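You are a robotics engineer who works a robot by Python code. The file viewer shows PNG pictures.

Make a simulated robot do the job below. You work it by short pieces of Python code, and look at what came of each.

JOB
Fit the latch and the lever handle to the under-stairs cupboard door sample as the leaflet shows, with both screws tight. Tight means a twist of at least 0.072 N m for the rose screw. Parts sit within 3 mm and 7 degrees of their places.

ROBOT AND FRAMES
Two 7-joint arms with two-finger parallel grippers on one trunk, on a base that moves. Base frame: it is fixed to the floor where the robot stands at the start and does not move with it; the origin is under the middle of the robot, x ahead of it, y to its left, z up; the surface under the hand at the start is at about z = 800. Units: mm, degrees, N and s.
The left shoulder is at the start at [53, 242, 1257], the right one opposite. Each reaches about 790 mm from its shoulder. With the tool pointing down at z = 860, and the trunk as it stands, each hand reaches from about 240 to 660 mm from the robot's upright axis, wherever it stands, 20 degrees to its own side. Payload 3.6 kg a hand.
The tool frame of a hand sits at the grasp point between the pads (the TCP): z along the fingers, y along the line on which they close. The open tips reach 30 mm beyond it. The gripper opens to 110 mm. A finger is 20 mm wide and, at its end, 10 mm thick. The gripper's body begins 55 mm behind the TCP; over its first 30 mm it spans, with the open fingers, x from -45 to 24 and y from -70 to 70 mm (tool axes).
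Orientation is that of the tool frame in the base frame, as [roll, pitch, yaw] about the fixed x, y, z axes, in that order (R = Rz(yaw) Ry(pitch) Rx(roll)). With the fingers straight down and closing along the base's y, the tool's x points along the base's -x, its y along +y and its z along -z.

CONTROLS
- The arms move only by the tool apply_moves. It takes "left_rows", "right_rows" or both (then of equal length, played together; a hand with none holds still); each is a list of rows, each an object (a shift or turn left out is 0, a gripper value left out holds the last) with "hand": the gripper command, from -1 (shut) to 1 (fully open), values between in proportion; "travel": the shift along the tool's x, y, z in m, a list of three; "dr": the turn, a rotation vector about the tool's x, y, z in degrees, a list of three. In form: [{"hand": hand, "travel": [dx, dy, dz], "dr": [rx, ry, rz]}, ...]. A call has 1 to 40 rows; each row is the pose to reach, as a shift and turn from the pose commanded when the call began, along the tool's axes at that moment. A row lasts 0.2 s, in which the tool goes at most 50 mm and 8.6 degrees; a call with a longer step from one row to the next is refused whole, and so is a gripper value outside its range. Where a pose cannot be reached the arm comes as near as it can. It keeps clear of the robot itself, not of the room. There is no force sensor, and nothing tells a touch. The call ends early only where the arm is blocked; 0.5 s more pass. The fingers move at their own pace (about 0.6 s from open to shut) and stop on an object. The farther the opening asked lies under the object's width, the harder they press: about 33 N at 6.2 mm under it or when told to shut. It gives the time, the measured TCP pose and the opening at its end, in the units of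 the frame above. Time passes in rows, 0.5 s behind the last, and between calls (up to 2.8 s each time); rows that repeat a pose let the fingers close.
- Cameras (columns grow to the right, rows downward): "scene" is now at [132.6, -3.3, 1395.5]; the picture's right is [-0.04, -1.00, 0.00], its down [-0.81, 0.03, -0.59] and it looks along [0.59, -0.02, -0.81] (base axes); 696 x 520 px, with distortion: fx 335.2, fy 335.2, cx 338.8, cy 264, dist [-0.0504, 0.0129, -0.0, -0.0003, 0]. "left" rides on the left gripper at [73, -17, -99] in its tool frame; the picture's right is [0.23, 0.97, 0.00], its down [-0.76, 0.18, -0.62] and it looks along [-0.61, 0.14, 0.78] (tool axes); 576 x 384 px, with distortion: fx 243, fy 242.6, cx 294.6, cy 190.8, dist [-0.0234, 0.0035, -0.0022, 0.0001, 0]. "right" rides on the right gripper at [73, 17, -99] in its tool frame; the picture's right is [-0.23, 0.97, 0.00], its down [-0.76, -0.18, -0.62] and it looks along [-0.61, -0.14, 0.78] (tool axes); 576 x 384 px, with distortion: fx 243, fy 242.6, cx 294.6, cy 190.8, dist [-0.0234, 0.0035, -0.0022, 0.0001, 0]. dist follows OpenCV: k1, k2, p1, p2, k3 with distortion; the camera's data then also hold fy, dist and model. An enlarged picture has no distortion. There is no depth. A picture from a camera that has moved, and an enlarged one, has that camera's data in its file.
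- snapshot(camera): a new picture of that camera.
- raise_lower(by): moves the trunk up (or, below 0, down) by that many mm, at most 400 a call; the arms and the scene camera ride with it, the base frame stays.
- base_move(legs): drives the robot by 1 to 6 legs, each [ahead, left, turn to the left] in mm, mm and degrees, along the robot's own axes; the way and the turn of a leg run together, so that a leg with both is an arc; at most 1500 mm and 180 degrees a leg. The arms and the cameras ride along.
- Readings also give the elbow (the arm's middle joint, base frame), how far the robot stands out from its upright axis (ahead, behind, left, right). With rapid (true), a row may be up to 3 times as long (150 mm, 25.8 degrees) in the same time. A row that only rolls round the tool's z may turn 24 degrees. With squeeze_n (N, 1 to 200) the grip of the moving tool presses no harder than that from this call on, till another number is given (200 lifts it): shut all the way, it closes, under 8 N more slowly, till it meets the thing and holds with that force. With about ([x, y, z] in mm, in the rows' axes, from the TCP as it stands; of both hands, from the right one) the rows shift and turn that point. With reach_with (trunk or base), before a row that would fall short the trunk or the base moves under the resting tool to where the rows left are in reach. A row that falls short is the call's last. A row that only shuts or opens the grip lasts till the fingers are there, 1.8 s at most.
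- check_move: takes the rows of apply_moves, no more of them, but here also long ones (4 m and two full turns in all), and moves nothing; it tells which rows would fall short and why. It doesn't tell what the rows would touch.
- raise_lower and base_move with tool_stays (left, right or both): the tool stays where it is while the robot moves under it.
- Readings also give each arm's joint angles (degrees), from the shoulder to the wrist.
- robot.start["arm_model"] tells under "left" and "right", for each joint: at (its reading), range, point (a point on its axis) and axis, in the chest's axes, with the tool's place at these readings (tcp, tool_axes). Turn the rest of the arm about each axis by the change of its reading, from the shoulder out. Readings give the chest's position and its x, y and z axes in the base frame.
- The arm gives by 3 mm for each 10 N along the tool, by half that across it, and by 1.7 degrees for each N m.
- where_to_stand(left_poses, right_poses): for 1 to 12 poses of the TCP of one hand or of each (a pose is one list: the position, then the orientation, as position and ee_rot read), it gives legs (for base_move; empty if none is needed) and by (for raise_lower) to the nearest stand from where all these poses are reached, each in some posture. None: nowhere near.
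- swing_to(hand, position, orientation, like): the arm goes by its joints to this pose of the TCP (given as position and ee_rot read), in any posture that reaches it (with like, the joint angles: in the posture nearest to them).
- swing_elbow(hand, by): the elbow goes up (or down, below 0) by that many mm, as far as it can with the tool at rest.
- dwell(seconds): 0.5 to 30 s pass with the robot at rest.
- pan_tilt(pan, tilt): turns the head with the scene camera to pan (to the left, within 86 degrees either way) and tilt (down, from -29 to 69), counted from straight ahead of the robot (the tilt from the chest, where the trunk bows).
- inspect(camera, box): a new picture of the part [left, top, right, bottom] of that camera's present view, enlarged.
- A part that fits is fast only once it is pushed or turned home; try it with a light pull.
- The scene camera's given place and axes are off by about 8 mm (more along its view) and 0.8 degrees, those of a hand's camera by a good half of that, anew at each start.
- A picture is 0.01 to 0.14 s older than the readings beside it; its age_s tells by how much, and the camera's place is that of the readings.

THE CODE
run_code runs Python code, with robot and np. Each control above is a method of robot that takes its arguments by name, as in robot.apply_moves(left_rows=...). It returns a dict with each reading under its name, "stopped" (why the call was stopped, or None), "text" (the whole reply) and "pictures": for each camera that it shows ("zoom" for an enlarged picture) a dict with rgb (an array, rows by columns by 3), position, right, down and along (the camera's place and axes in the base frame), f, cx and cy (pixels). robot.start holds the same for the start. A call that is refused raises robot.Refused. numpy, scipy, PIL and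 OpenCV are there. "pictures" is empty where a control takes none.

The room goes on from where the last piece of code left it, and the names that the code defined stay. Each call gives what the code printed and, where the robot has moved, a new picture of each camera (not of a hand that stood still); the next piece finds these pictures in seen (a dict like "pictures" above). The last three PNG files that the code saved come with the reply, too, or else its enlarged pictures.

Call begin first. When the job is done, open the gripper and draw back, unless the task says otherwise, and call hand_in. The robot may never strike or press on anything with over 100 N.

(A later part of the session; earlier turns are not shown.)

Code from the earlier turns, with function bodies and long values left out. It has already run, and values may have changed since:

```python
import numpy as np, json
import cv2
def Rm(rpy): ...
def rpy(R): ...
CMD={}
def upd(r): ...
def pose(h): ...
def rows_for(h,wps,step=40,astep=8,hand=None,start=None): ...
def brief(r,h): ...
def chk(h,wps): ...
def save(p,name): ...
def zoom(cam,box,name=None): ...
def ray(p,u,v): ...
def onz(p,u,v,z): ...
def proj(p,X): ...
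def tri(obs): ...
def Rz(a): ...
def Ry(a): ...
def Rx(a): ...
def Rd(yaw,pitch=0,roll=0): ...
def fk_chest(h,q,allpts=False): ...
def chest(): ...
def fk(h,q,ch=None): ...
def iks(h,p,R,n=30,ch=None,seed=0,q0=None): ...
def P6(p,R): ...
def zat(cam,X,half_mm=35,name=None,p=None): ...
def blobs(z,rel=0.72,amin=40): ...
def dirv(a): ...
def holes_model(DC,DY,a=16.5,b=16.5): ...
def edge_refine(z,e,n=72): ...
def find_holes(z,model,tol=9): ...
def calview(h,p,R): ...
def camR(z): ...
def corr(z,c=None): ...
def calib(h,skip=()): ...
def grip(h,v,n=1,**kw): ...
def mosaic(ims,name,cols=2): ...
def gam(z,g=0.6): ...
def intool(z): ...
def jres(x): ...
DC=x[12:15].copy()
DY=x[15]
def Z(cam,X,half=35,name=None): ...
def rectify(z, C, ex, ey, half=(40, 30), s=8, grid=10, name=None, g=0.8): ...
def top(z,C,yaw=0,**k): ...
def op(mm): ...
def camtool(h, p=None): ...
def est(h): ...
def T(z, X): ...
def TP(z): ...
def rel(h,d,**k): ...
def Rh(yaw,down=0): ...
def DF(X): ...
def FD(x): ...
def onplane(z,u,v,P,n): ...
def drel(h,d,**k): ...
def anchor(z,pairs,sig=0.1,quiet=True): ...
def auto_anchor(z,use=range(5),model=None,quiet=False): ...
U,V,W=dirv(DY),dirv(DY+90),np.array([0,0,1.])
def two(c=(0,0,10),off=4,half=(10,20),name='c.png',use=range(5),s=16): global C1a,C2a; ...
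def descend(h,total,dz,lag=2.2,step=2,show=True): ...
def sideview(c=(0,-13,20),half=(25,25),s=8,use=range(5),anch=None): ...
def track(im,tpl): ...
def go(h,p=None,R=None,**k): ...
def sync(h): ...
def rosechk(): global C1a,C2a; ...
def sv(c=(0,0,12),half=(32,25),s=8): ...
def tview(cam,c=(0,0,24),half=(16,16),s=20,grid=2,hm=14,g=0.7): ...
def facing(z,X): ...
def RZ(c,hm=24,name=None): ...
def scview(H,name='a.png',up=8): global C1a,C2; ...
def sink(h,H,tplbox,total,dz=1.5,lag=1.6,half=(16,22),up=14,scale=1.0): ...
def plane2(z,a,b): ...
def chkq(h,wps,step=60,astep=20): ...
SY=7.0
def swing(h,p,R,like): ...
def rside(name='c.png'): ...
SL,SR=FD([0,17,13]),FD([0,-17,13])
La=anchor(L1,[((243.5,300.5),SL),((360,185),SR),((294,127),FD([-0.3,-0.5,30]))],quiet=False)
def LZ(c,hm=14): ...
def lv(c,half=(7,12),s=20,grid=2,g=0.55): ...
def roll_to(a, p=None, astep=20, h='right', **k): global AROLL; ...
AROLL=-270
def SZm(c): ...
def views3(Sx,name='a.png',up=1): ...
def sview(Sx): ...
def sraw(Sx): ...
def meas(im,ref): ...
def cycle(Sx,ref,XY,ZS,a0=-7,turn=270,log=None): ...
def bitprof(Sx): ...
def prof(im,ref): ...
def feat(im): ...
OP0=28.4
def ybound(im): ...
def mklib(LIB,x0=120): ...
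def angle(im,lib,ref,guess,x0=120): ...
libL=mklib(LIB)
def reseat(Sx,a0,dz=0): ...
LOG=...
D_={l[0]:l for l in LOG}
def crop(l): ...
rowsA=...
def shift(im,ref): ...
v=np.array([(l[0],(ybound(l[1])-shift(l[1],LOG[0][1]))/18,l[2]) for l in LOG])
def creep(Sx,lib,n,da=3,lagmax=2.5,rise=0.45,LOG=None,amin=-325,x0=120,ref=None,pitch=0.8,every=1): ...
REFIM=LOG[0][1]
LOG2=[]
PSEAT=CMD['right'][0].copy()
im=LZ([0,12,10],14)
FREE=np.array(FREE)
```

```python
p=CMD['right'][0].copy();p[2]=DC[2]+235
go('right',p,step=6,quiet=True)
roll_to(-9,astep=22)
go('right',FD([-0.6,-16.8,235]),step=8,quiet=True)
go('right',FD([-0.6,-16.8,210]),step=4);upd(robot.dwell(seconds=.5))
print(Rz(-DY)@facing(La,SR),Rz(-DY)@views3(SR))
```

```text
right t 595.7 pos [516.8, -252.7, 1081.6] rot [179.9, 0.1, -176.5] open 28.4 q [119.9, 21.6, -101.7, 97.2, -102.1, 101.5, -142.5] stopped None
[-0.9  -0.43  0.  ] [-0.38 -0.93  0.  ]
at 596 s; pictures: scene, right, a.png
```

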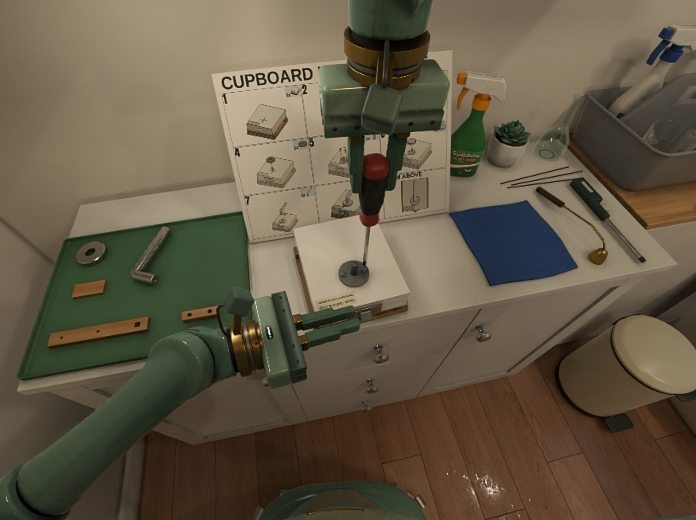

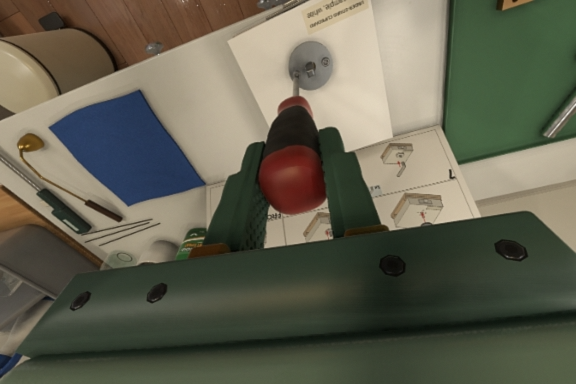

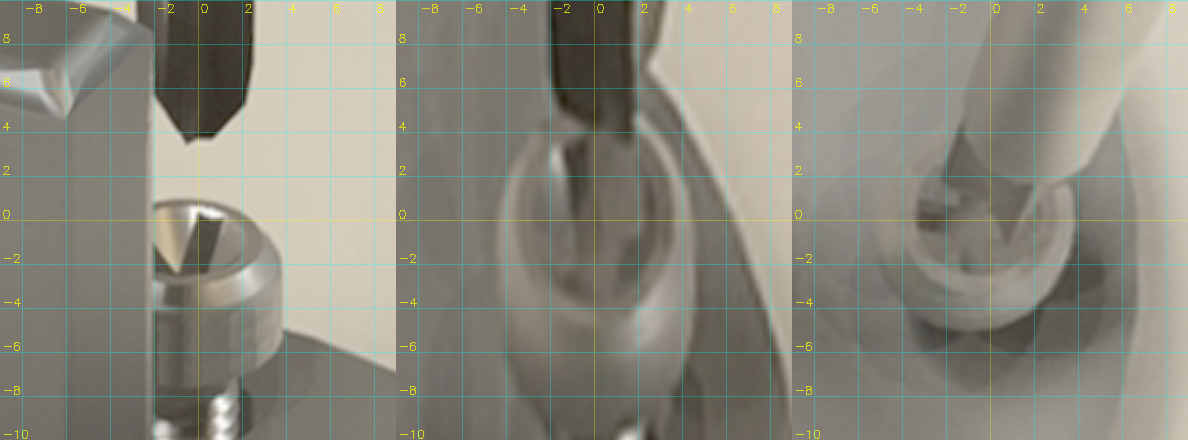

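```python
r=go('left',FD([-108,42,40]),Rh(-72,5),step=6);upd(robot.dwell(seconds=.5))
L1=Z('left',FD([0,-5,14]),20,'b.png')
print(proj(L1,SR),proj(L1,FD([0,17,9])),proj(L1,FD([-0.3,-0.5,30])),DF(L1['position']))
```

```text
left t 597.4 pos [400.0, -217.7, 912.6] rot [178.9, -84.9, -70.7] open 10.2 q [10.0, 27.5, -43.6, 120.6, 81.9, -30.6, 136.0] stopped None
[345.46 155.94] [179.73 326.28] [239.21  84.38] [-102.73  136.06  120.09]
at 598 s; pictures: scene, left, b.png
```

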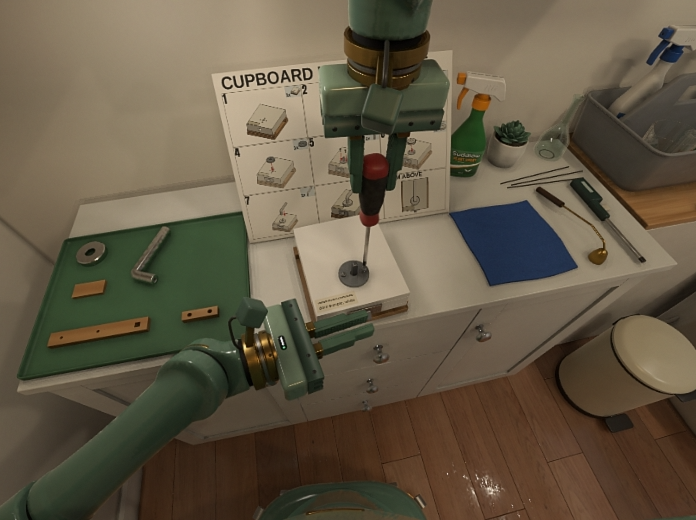

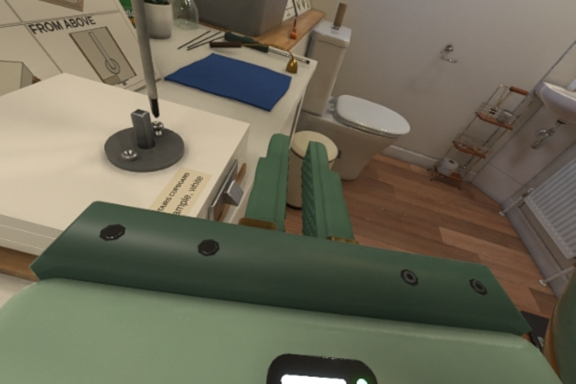

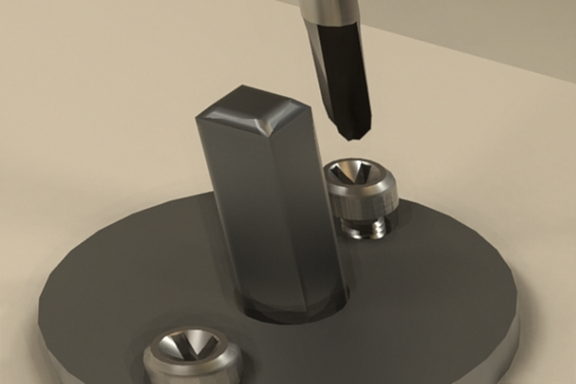

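```python
La=anchor(L1,[((356,175),SR),((190,347),FD([0,17,9])),((253,102),FD([-0.3,-0.5,30]))],quiet=False);ANL=La['position']-L1['position']
drel('right',[0.3,0.3,-2],step=1,quiet=True)
ims=[sview(SR)]
for i in range(4):
    rel('right',[0,0,-1.9],step=1,quiet=True);ims.append(sview(SR));print(DF(CMD['right'][0]),DF(pose('right')[0]))
mosaic(ims,'a.png',5)
```

```text
anchor shift [ 2.46 -1.2   0.93] rms 0.1665367751953869
[ -0.3 -16.5 206.1] [  0.05 -15.55 206.97]
[ -0.3 -16.5 204.2] [ -1.26 -16.39 206.07]
[ -0.3 -16.5 202.3] [ -0.94 -16.35 202.57]
[ -0.3 -16.5 200.4] [ -0.62 -15.81 203.37]
at 601 s; pictures: scene, right, a.png
```

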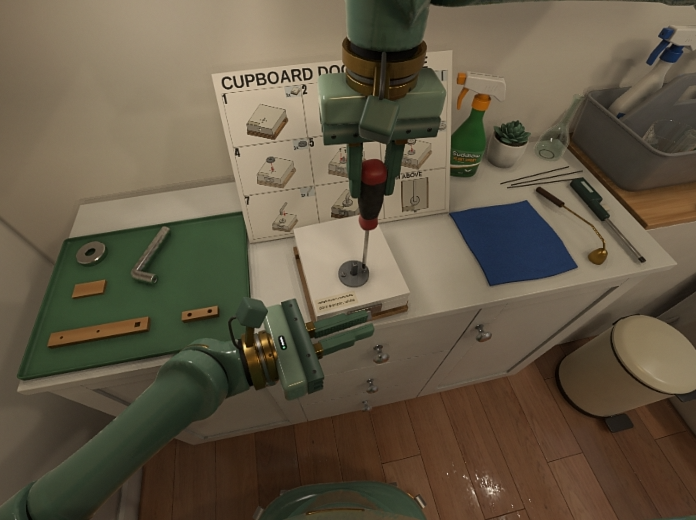

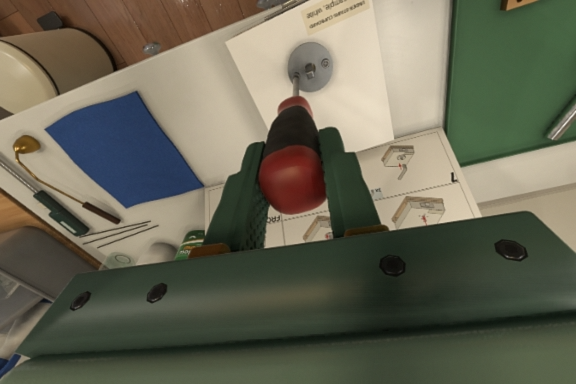

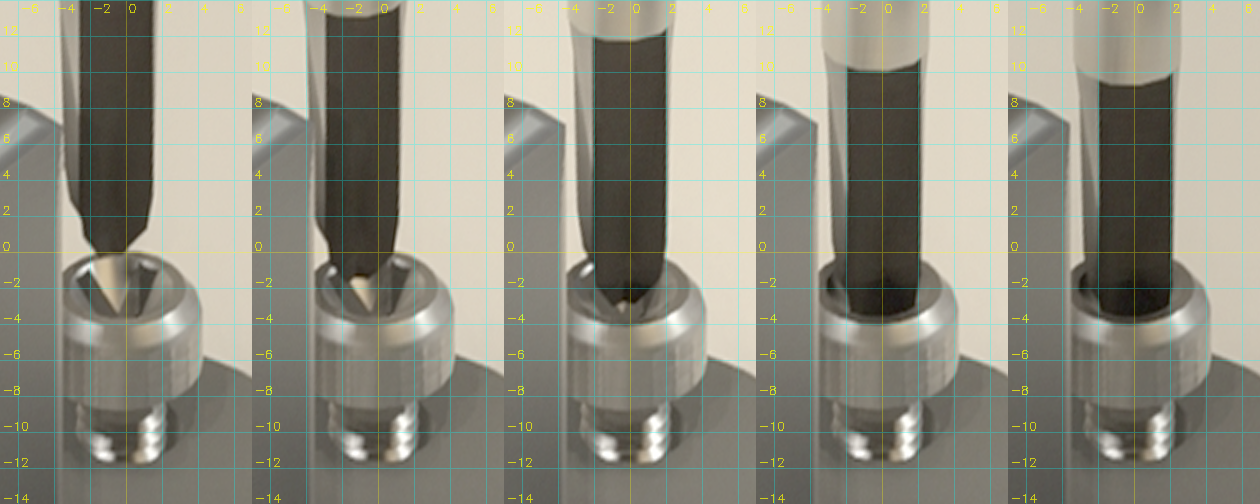

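```python
rel('right',[0,0,-0.5],step=1,quiet=True)
def stroke(Sx,a1=-279):
    b0=ybound(bitprof(Sx))/18
    r=roll_to(a1,CMD['right'][0]-[0,0,0.8*(AROLL-a1)/360],astep=15)
    b1=ybound(bitprof(Sx))/18;print('stroke',round(b0,2),round(b1,2),r['right_opening']);return b1-b0
ims=[];NST=0
for k in range(5):
    d=stroke(SR);ims.append(sview(SR));NST+=1
    if d<0.3: print('no progress');break
    if not reseat(SR,-7): print('not seated');ims.append(sview(SR));break
mosaic(ims,'a.png',5)
```

```text
stroke 7.7 7.82 28.4
no progress
at 606 s; pictures: scene, right, a.png
```

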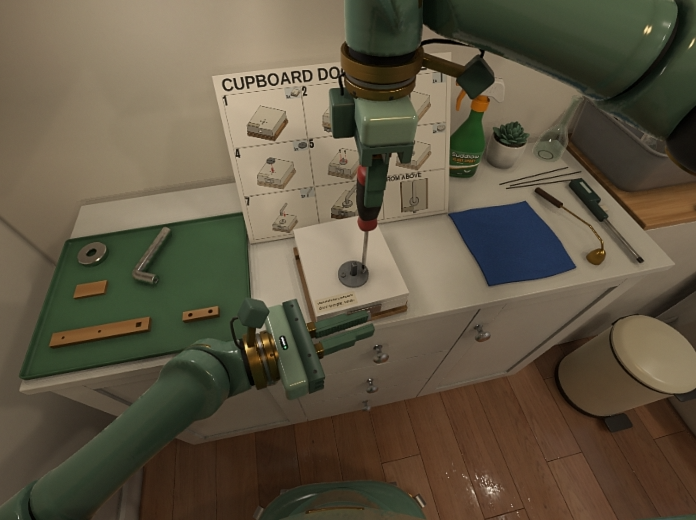

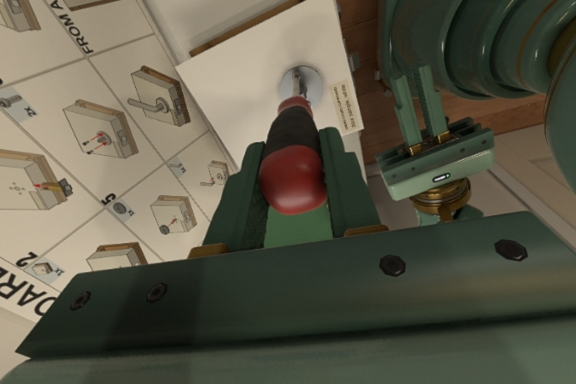

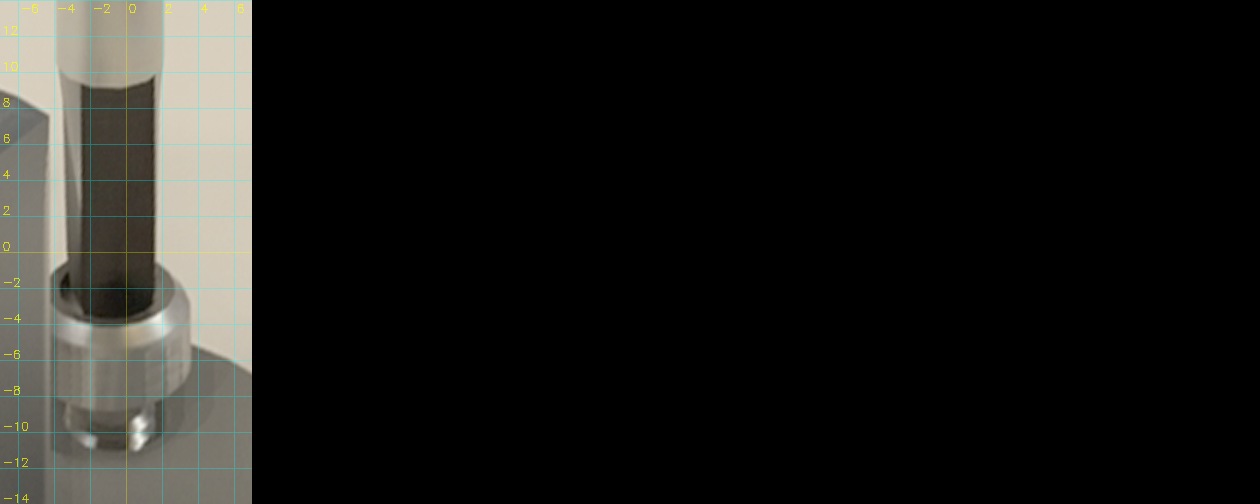

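```python
def wide(Sx):
    c=DF(Sx);c[2]=15;z=LZ(c);return rectify(z,FD(c),facing(z,FD(c)),W,half=(17,19),s=18,grid=0,g=0.55)
W0=wide(SR);save(W0,'b.png')
def edges(im):
    g=np.log(cv2.cvtColor(im,cv2.COLOR_RGB2GRAY).astype(np.float32)+5);g=cv2.GaussianBlur(g,(0,0),2)
    return np.hypot(cv2.Sobel(g,cv2.CV_32F,1,0),cv2.Sobel(g,cv2.CV_32F,0,1))
TW=edges(W0)[120:260,40:205]
def bitprof(Sx):
    im=wide(Sx);r=cv2.matchTemplate(edges(im)[85:295,5:240],TW,cv2.TM_CCOEFF_NORMED);_,m,_,(x,y)=cv2.minMaxLoc(r);dx,dy=x-35,y-35
    return im[36+dy:36+dy+612,180-12+dx:180-12+dx+252].copy()
ims=[bitprof(SR)]
for k in range(4):
    if not reseat(SR,-7): print('not seated');break
    d=stroke(SR);ims.append(bitprof(SR));NST+=1
    if d<0.3: print('no progress');break
mosaic(ims,'a.png',5);print(NST)
```

```text
reseat 7.85 7.92 [ -0.3 -16.5 199.3] [ -0.75 -17.83 202.97]
stroke 7.92 8.42 28.4
reseat 8.42 8.5 [ -0.3 -16.5 198.7] [ -1.57 -17.34 202.87]
stroke 8.5 9.07 28.4
reseat 9.07 9.01 [ -0.3  -16.5  198.09] [ -0.83 -16.79 201.17]
stroke 9.01 9.63 28.4
reseat 9.63 9.67 [ -0.3  -16.5  197.49] [ -0.46 -16.97 200.57]
stroke 9.67 10.24 28.4
5
at 648 s; pictures: scene, b.png, a.png
```

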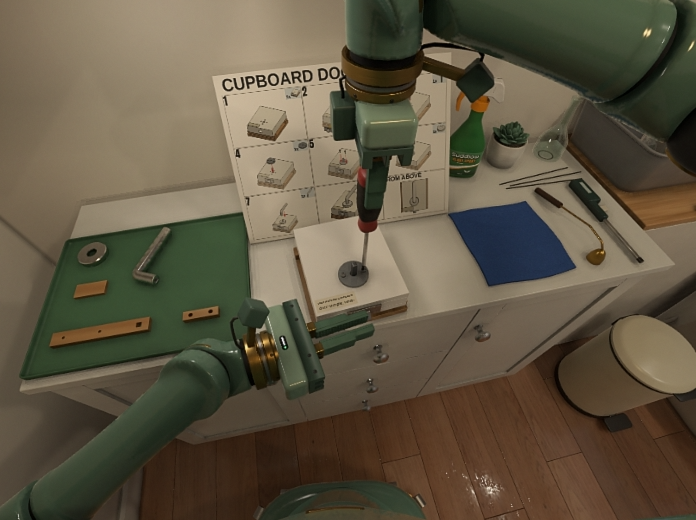

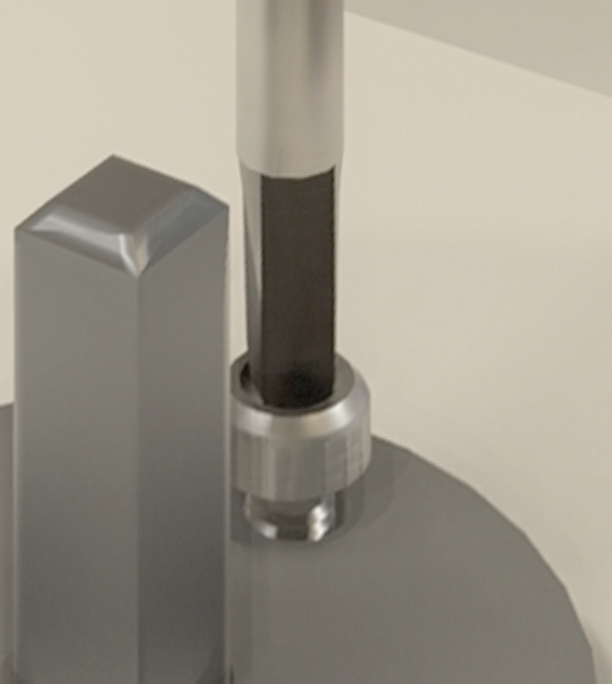

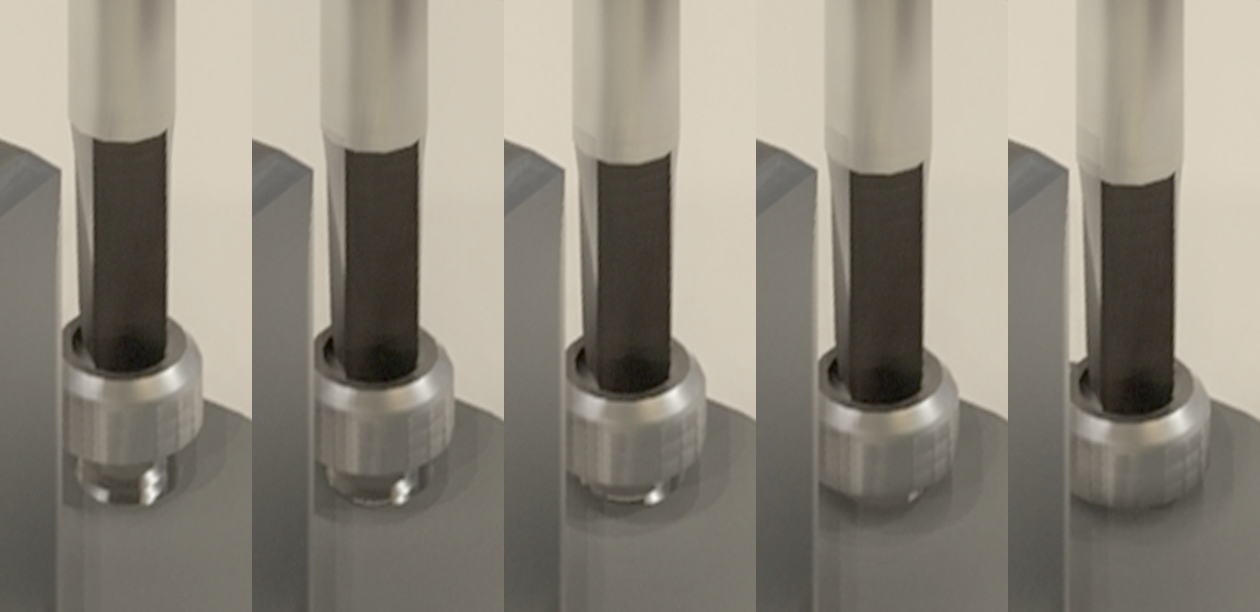

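```python
assert reseat(SR,-7)
LIBR=[]
for k in range(0,30):
    a=-13-3*k
    r=roll_to(a,CMD['right'][0]-[0,0,0.8*(AROLL-a)/360],astep=15)
    LIBR.append((a,bitprof(SR)))
libR=mklib(LIBR,122)
LOG3=[];res=creep(SR,libR,30,da=6,LOG=LOG3,x0=122,every=5);print(res,AROLL)
def summ(L,n=8):
    v=np.array([(l[0],l[3],l[2],l[4]) for l in L])
    for i in range(0,len(v),n): print('a,bit,lag,yawerr',np.round(v[i:i+n].mean(0),2))
summ(LOG3)
if res=='ok' and reseat(SR,-8):
    LOG4=[];res=creep(SR,libR,75,da=3,LOG=LOG4,x0=122,every=100);print(res,AROLL);summ(LOG4)
    mosaic([l[1][100:] for l in LOG4[-6:]],'a.png',6)
```

```text
reseat 10.24 10.23 [ -0.3  -16.5  196.88] [ -1.09 -17.96 199.87]
a -106 lag -0.6 (0.99) bit -10.50 open 28.4 yaw-err 0.2
a -136 lag -0.2 (0.98) bit -10.56 open 28.4 yaw-err 0.0
a -166 lag 0.9 (1.00) bit -10.62 open 28.4 yaw-err -0.1
a -196 lag -0.6 (0.99) bit -10.73 open 28.4 yaw-err -0.1
a -226 lag -0.3 (0.98) bit -10.82 open 28.4 yaw-err -0.1
a -256 lag 2.6 (0.99) bit -10.82 open 28.4 yaw-err -0.1
lag -256
a,bit,lag,yawerr [-127.    -10.51   -0.24    0.1 ]
a,bit,lag,yawerr [-175.    -10.66    0.3     0.02]
a,bit,lag,yawerr [-223.    -10.77   -0.42   -0.08]
a,bit,lag,yawerr [-253.    -10.81    1.19    0.08]
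at 686 s; pictures: scene, right, 1922_zoom.png, 1925_zoom.png, 1928_zoom.png
```

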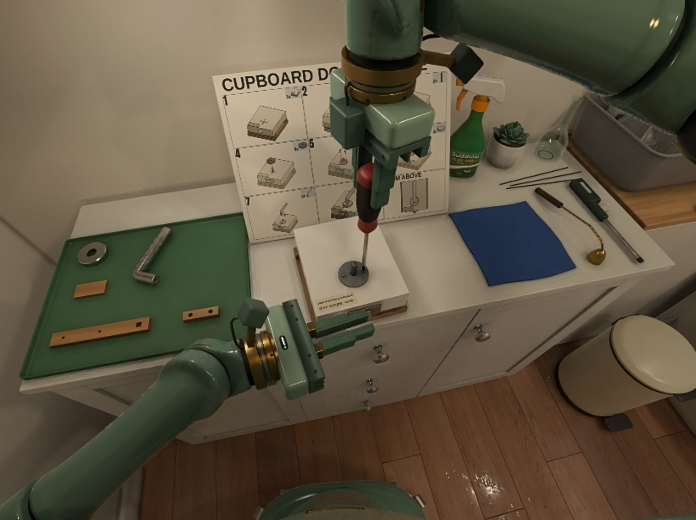

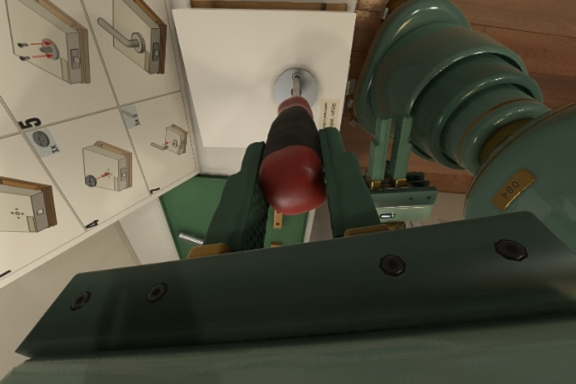

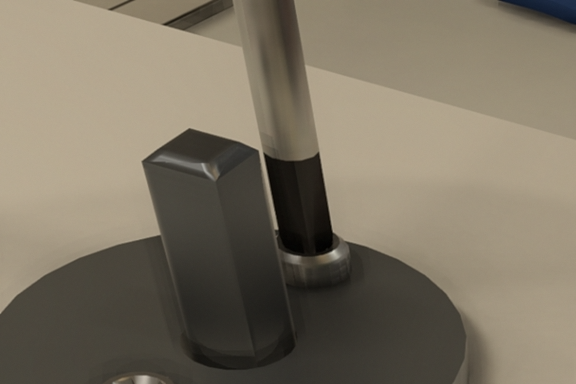

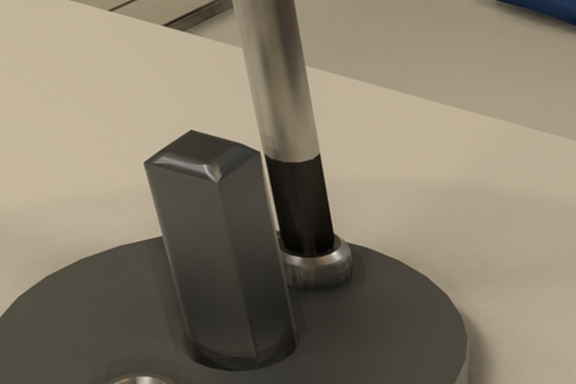

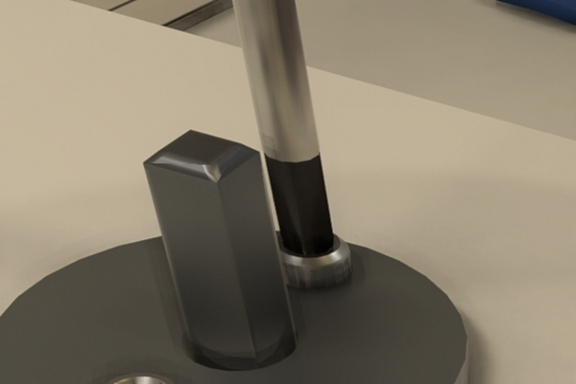

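```python
res=creep(SR,libR,4,da=6,LOG=LOG3,x0=122,lagmax=6);print(res,AROLL)
if res=='ok' and reseat(SR,-8):
    LOG4=[];res=creep(SR,libR,72,da=3,LOG=LOG4,x0=122,every=100,lagmax=6);print(res,AROLL);summ(LOG4)
    mosaic([l[1][100:] for l in LOG4[-6:]],'a.png',6)
```

```text
a -262 lag 0.7 (0.98) bit -10.84 open 28.4 yaw-err 0.0
a -268 lag 0.2 (0.99) bit -10.82 open 28.4 yaw-err -0.2
a -274 lag -0.0 (0.99) bit -10.87 open 28.4 yaw-err 0.1
a -280 lag -0.4 (0.98) bit -10.87 open 28.4 yaw-err 0.0
ok -280
reseat 10.87 10.89 [ -0.3  -16.5  196.28] [ -0.44 -17.79 198.47]
a -11 lag 0.0 (0.98) bit -10.92 open 28.4 yaw-err 0.2
ok -224
a,bit,lag,yawerr [-21.5  -10.9   -0.14   0.11]
a,bit,lag,yawerr [-45.5  -10.94  -0.01   0.02]
a,bit,lag,yawerr [-69.5  -11.     0.44   0.06]
a,bit,lag,yawerr [-93.5  -11.07   0.09   0.12]
a,bit,lag,yawerr [-117.5   -11.12   -0.26   -0.  ]
a,bit,lag,yawerr [-141.5   -11.17    0.19    0.02]
a,bit,lag,yawerr [-165.5   -11.21    0.2     0.01]
a,bit,lag,yawerr [-189.5   -11.27   -0.16   -0.03]
a,bit,lag,yawerr [-213.5   -11.27   -0.01    0.05]
at 734 s; pictures: scene, right, a.png
```

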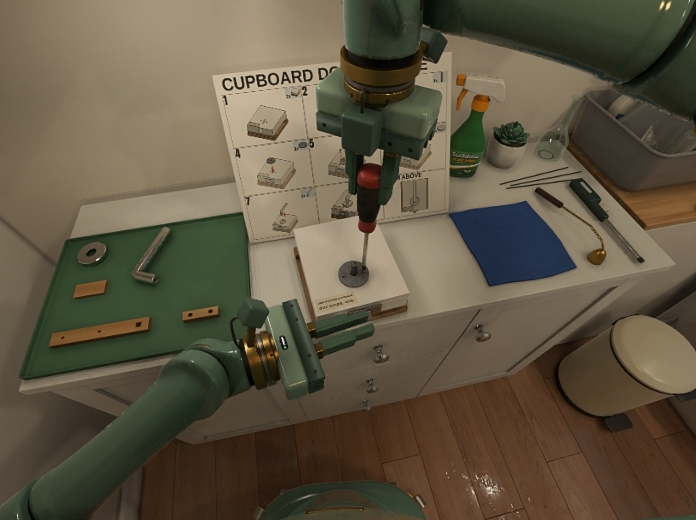

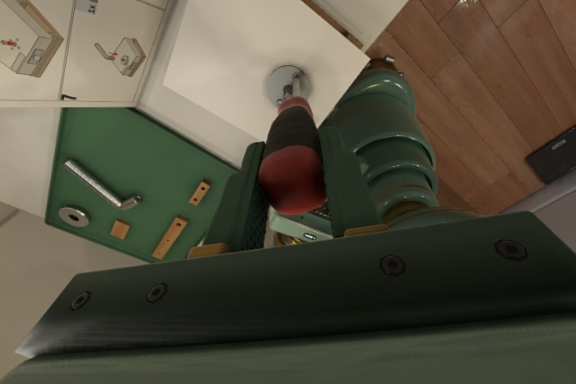

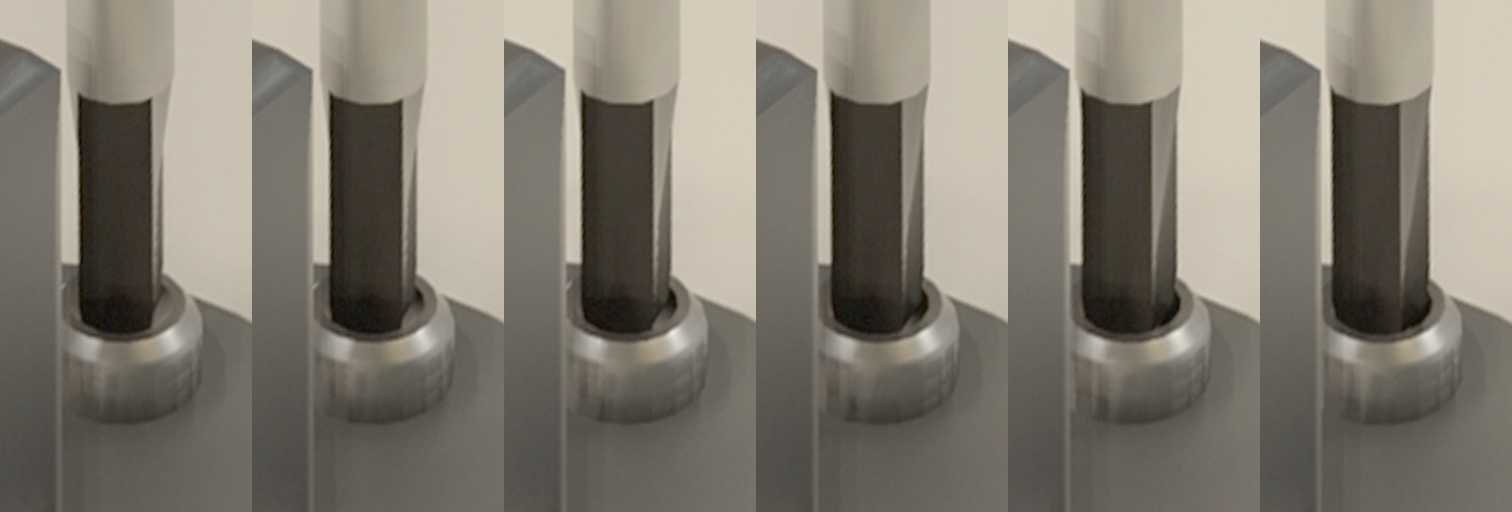

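```python
LOG5=[];res=creep(SR,libR,31,da=3,LOG=LOG5,x0=122,every=1,lagmax=6,pitch=0);print(res,AROLL);summ(LOG5)
mosaic([l[1][100:] for l in LOG5[-6:]],'a.png',6)
```

```text
a -227 lag -0.0 (0.98) bit -11.26 open 28.4 yaw-err 0.3
a -230 lag 0.2 (0.99) bit -11.29 open 28.4 yaw-err 0.2
a -233 lag -0.1 (0.98) bit -11.26 open 28.4 yaw-err 0.3
a -236 lag -0.2 (0.98) bit -11.29 open 28.4 yaw-err 0.2
a -239 lag -1.1 (0.99) bit -11.31 open 28.4 yaw-err -0.1
a -242 lag -0.2 (0.99) bit -11.28 open 28.4 yaw-err 0.2
a -245 lag -1.9 (0.99) bit -11.26 open 28.4 yaw-err 0.2
a -248 lag 0.1 (0.99) bit -11.33 open 28.4 yaw-err 0.3
a -251 lag 1.2 (0.99) bit -11.25 open 28.4 yaw-err 0.2
a -254 lag -0.9 (0.98) bit -11.23 open 28.4 yaw-err 0.4
a -257 lag 1.5 (0.99) bit -11.29 open 28.4 yaw-err 0.3
a -260 lag 1.0 (0.99) bit -11.28 open 28.4 yaw-err 0.3
a -263 lag 0.7 (0.99) bit -11.23 open 28.4 yaw-err 0.2
a -266 lag -0.0 (0.97) bit -11.25 open 28.4 yaw-err 0.1
a -269 lag 0.6 (0.99) bit -11.27 open 28.4 yaw-err 0.0
a -272 lag 0.2 (0.98) bit -11.30 open 28.4 yaw-err 0.3
a -275 lag 0.4 (0.99) bit -11.31 open 28.4 yaw-err 0.3
a -278 lag 0.5 (0.97) bit -11.33 open 28.4 yaw-err 0.4
a -281 lag 0.4 (0.99) bit -11.29 open 28.4 yaw-err 0.4
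a -284 lag -0.0 (0.98) bit -11.32 open 28.4 yaw-err 0.4
a -287 lag 0.1 (0.98) bit -11.35 open 28.4 yaw-err 0.6
a -290 lag 0.4 (0.99) bit -11.31 open 28.4 yaw-err 0.1
a -293 lag -0.2 (0.98) bit -11.37 open 28.4 yaw-err 0.5
a -296 lag 0.3 (0.98) bit -11.34 open 28.4 yaw-err 0.3
a -299 lag 1.0 (0.99) bit -11.38 open 28.4 yaw-err 0.5
a -302 lag 0.7 (0.99) bit -11.34 open 28.4 yaw-err 0.6
a -305 lag 0.2 (0.97) bit -11.38 open 28.4 yaw-err 0.1
a -308 lag 0.7 (0.98) bit -11.34 open 28.4 yaw-err 0.6
a -311 lag 0.2 (0.99) bit -11.35 open 28.4 yaw-err 0.3
a -314 lag 0.5 (0.98) bit -11.36 open 28.4 yaw-err 0.5
a -317 lag 0.5 (0.99) bit -11.36 open 28.4 yaw-err 0.4
ok -317
a,bit,lag,yawerr [-237.5   -11.28   -0.41    0.23]
a,bit,lag,yawerr [-261.5   -11.26    0.55    0.26]
a,bit,lag,yawerr [-285.5   -11.33    0.24    0.41]
a,bit,lag,yawerr [-308.    -11.36    0.55    0.46]
at 751 s; pictures: scene, right, a.png
```

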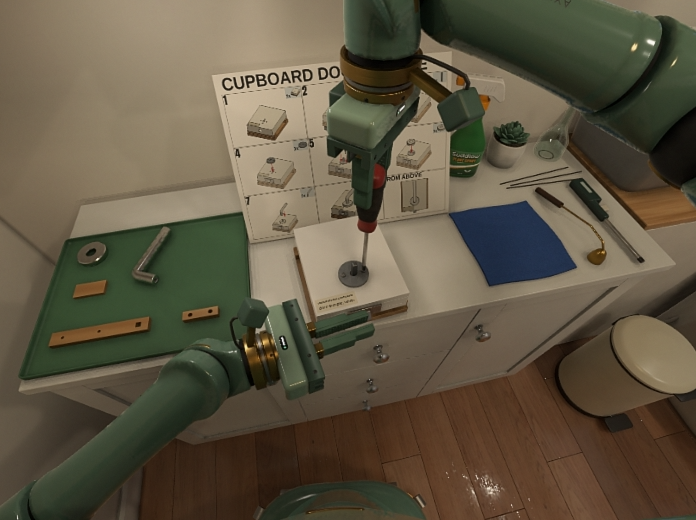

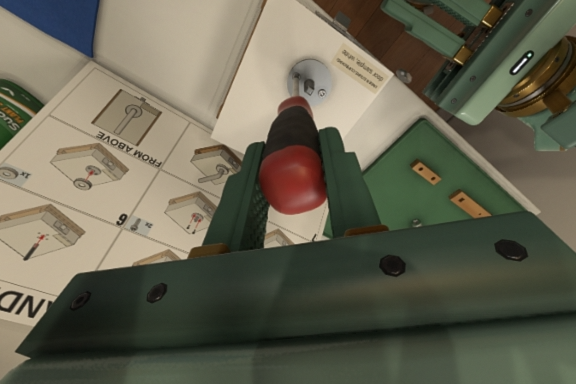

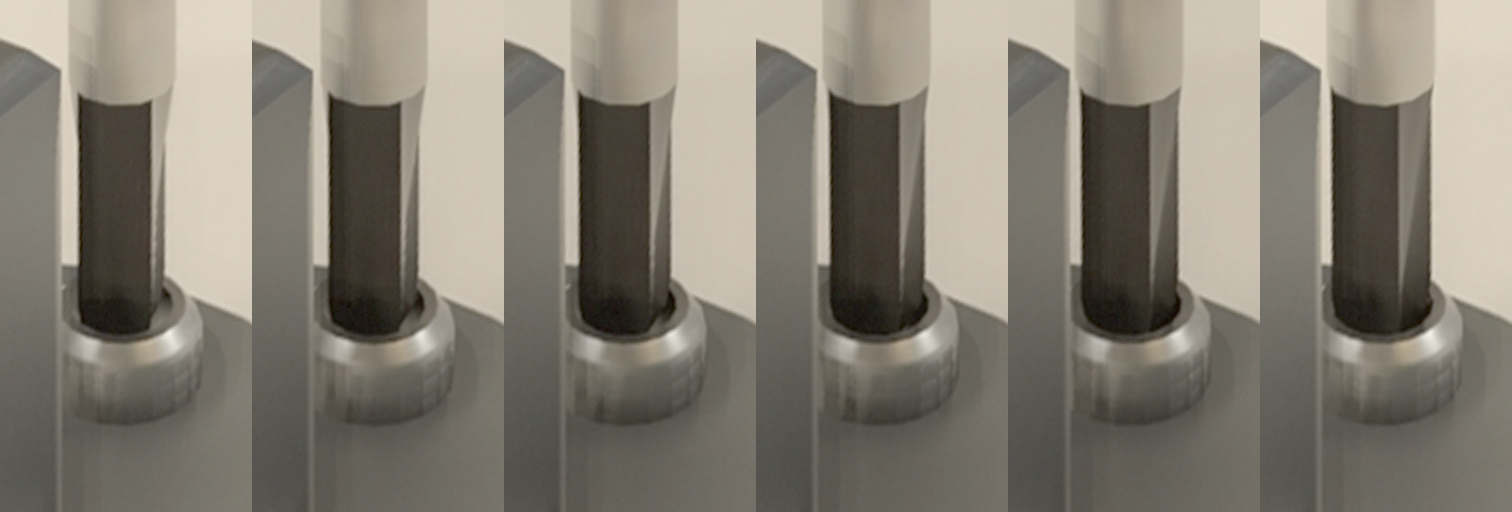

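```python
go('right',CMD['right'][0]+[0,0,12],step=3,quiet=True)
p=CMD['right'][0].copy();p[2]=1130;go('right',p,step=8,quiet=True)
roll_to(-DY,astep=22)
save(LZ([0,0,10],22),'a.png');Z('right',FD([0,0,9]),25,'b.png')
chkq('left',[([420,-170,930],Rh(-75,5)),([470,-50,970],Rh(-80,5)),([519,5,1001],Rh(-90,3)),([519,-61,1001],Rh(-90,3))])
go('left',[420,-170,930],Rh(-75,5),step=15,quiet=True)
go('left',[470,-50,970],Rh(-80,5),step=15,quiet=True)
r=go('left',[519,5,1001],Rh(-90,3),step=15,hand=op(60));print(r['left_elbow'])
go('right',[519,-87.5,1130],Rd(0),step=15,quiet=True)
go('right',[519,-87.5,1073.3],Rd(0),step=10);upd(robot.dwell(seconds=.5))
tp,tR=est('right');NKp=tp+tR@[-0.3,0.4,72]
z=Z('left',NKp,50);tl,tlR=TP(z);print(tl,tlR.T@(NKp-tl))
rectify(z,tl+tlR@[0,0,(tlR.T@(NKp-tl))[2]],-tlR[:,1],tlR[:,0],half=(30,50),s=6,grid=5,name='c.png');
```

```text
8 every row is in reach
left t 762.7 pos [520.4, 3.6, 1001.2] rot [-175.2, -86.9, -94.6] open 59.2 q [32.1, 45.4, -23.9, 93.1, 158.5, -84.8, 123.9] stopped None
[238.1, 266.5, 992.2]
right t 766.9 pos [519.9, -88.5, 1075.8] rot [180.0, -0.1, 179.8] open 28.4 q [116.3, -8.4, -99.9, 67.9, -101.0, 103.4, -138.3] stopped None
[ 517.75    4.26 1001.32] [ 7.76 -1.98 91.98]
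at 767 s; pictures: scene, right, left, a.png, b.png, c.png
```

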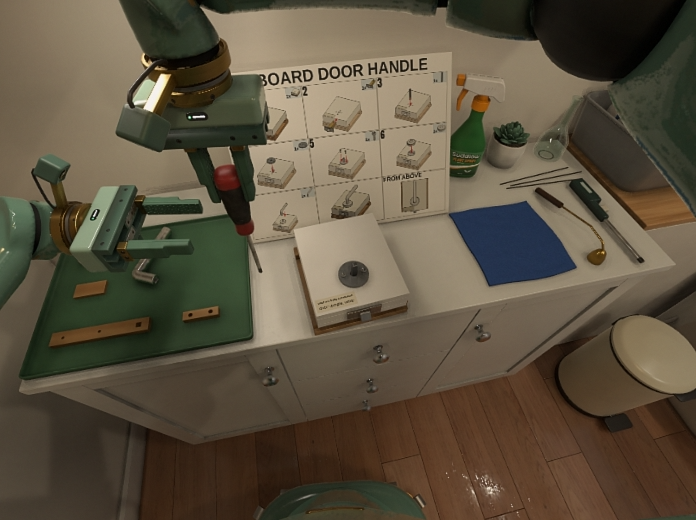

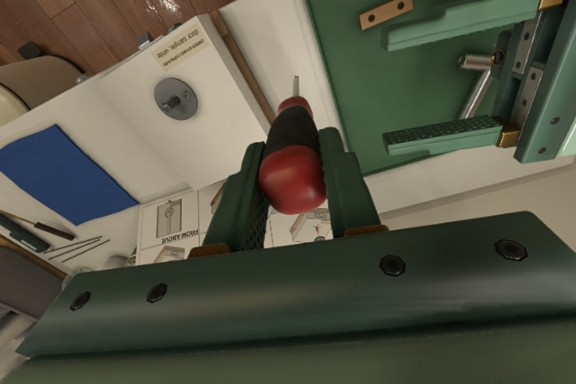

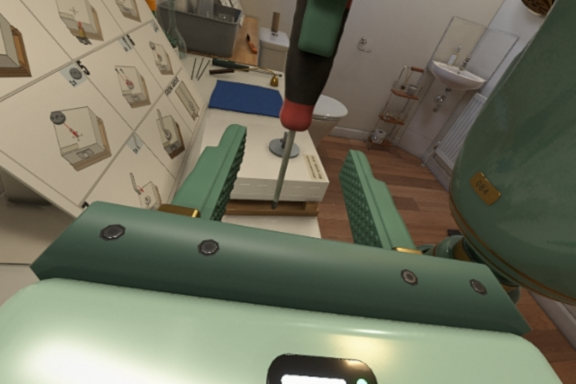

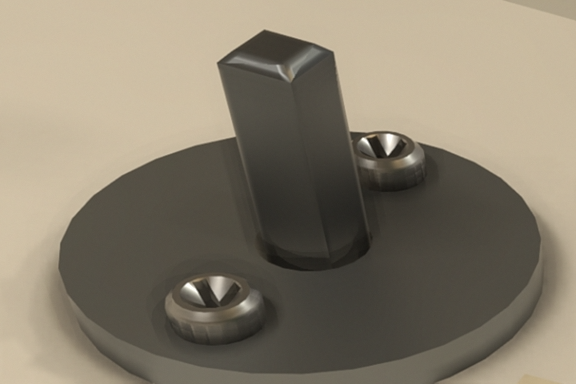

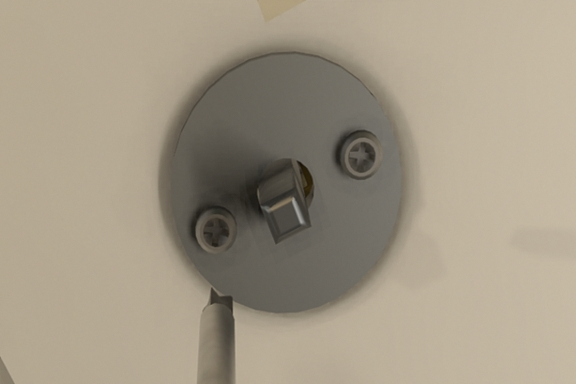

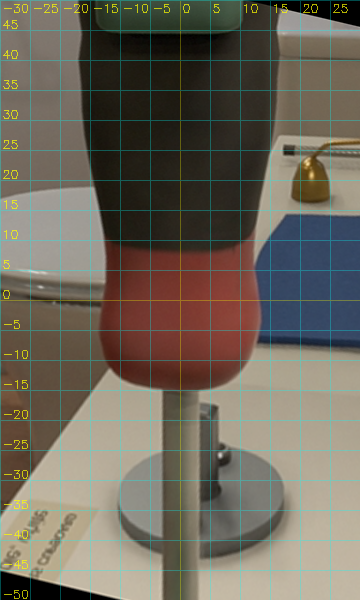

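```python
rel('left',[0,-68,0],step=8);upd(robot.dwell(seconds=.5))
tp,tR=est('right');tl,tlR=est('left');print(tlR.T@(tp+tR@[-0.3,0.4,72]-tl))
z=Z('left',tl+tlR@[10,0,24],40);tl,tlR=TP(z)
rectify(z,tl+tlR@[0,0,24],-tlR[:,1],tlR[:,0],half=(30,50),s=6,grid=5,name='c.png');Z('scene',tl,70,'a.png');
```

```text
left t 769.6 pos [519.2, -63.1, 1001.4] rot [-175.1, -86.7, -94.6] open 59.2 q [34.2, 39.3, -28.7, 97.5, 147.9, -75.0, 125.3] stopped None
[ 4.71 -0.8  24.84]
at 770 s; pictures: scene, left, c.png, a.png
```

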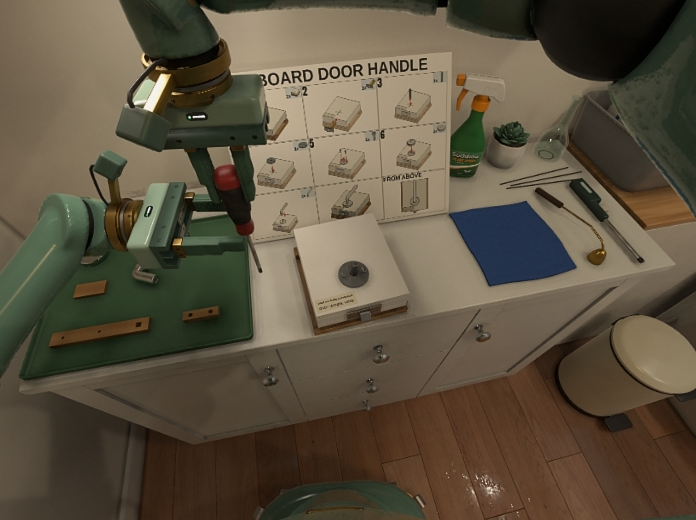

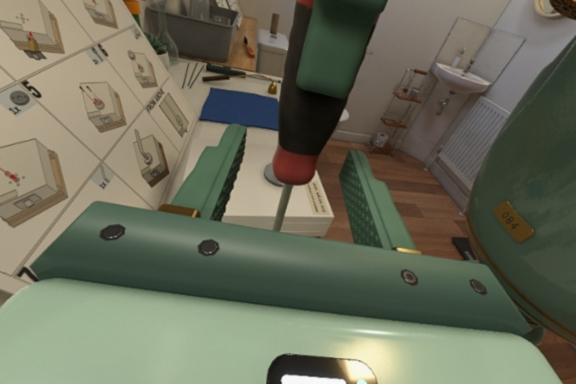

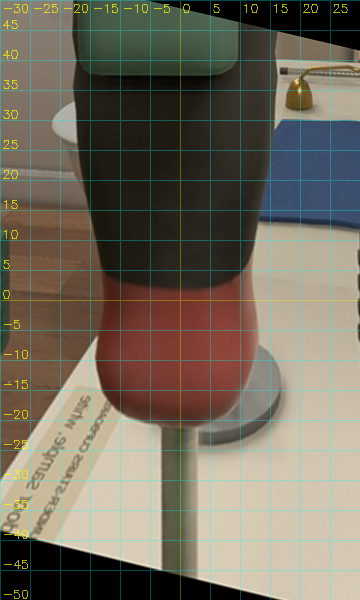

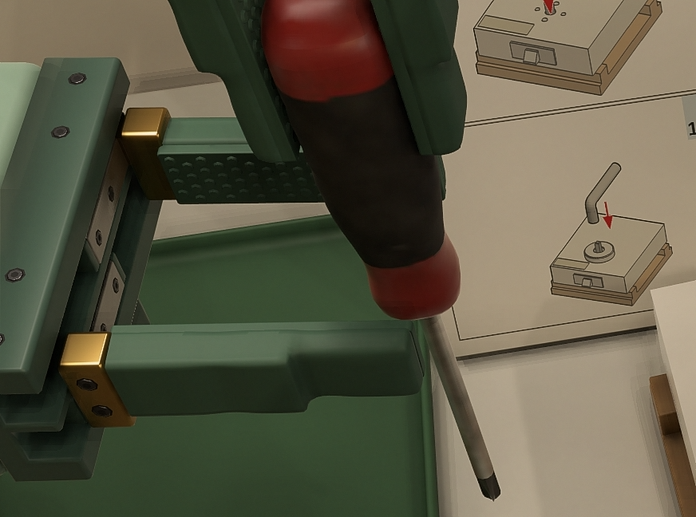

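```python
rel('left',[0,-2,0],step=2,quiet=True)
grip('left',-1,squeeze_n=200);upd(robot.dwell(seconds=.5))
grip('right',op(56))
rel('right',[0,0,65],step=10,quiet=True)
go('right',[470,-300,1135],Rd(0),step=25)
mid=[510,40,1020]
chkq('left',[([520,-20,1015],Rh(-90,15)),(mid,Rh(-90,30)),(mid,Rd(SY)),([551,-19,950],Rd(SY)),([551,-19,845],Rd(SY))])
```

```text
left opening 26.3 None
right opening 56.8 None
right t 777.1 pos [469.6, -300.4, 1138.2] rot [179.9, 0.1, 179.9] open 56.8 q [126.8, 32.1, -97.6, 109.0, -99.9, 109.0, -139.7] stopped None
12 every row is in reach
at 777 s; pictures: scene, right, left
```

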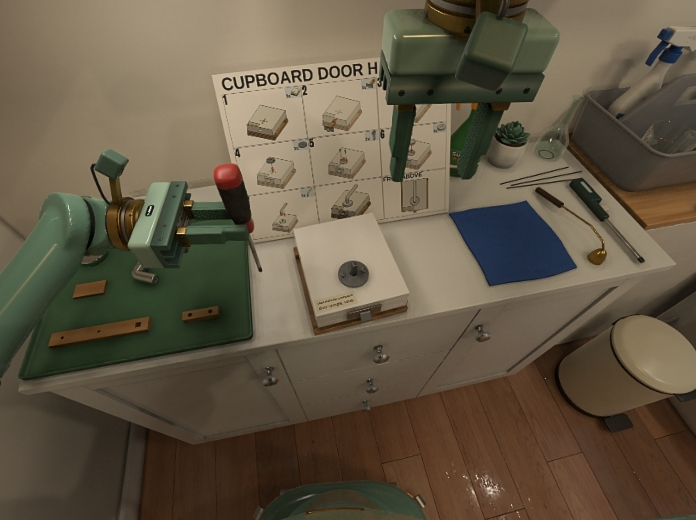

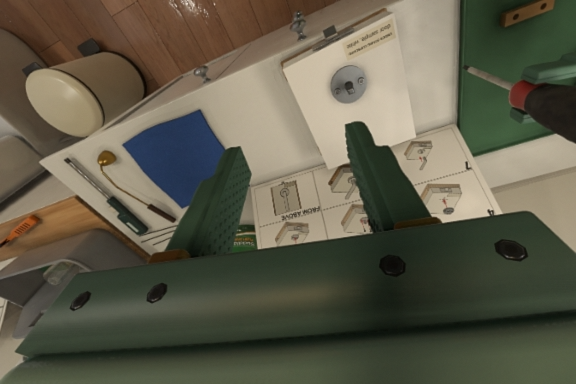

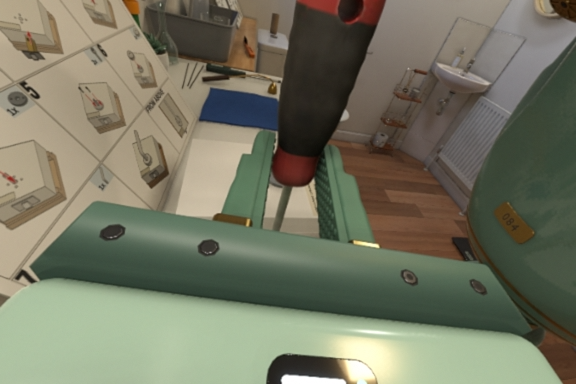

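```python
r=go('left',[520,-20,1015],Rh(-90,15),astep=4,step=15);print(r['left_elbow'])
r=go('left',[520,10,1020],Rh(-90,45),astep=4,step=15);print(r['left_elbow'])
r=go('left',[520,10,1020],Rd(SY),astep=5);print(r['left_elbow'])
r=go('left',[548,-15,900],Rd(SY),step=12);print(r['left_elbow']);upd(robot.dwell(seconds=.5))
tl,tlR=pose('left');B1=Z('left',tl+tlR@[10,0,24],60,'a.png');Z('scene',tl-[0,0,40],110,'b.png');print(TP(B1)[0])
```

```text
left t 778.3 pos [520.0, -20.3, 1016.8] rot [-179.4, -74.9, -90.2] open 26.3 q [40.2, 49.0, -30.9, 100.4, 146.5, -78.5, 133.8] stopped None
[256.9, 277.5, 1017.7]
left t 780.3 pos [517.6, 9.8, 1021.5] rot [-179.5, -44.9, -90.1] open 26.3 q [58.6, 55.5, -43.3, 106.4, 133.4, -91.9, 157.9] stopped None
[281.1, 298.1, 1080.0]
left t 784.6 pos [517.5, 8.8, 1021.7] rot [179.9, 0.0, -172.9] open 26.3 q [80.6, 41.2, -62.6, 108.3, 135.4, -139.6, 123.2] stopped None
[364.9, 239.1, 1123.9]
left t 787.3 pos [547.1, -15.8, 901.9] rot [179.9, 0.0, -172.9] open 26.3 q [61.3, 30.9, -55.5, 97.1, 108.6, -133.1, 108.5] stopped None
[356.6, 191.8, 1032.2]
[547.95 -14.89 902.14]
at 788 s; pictures: scene, left, a.png, b.png
```

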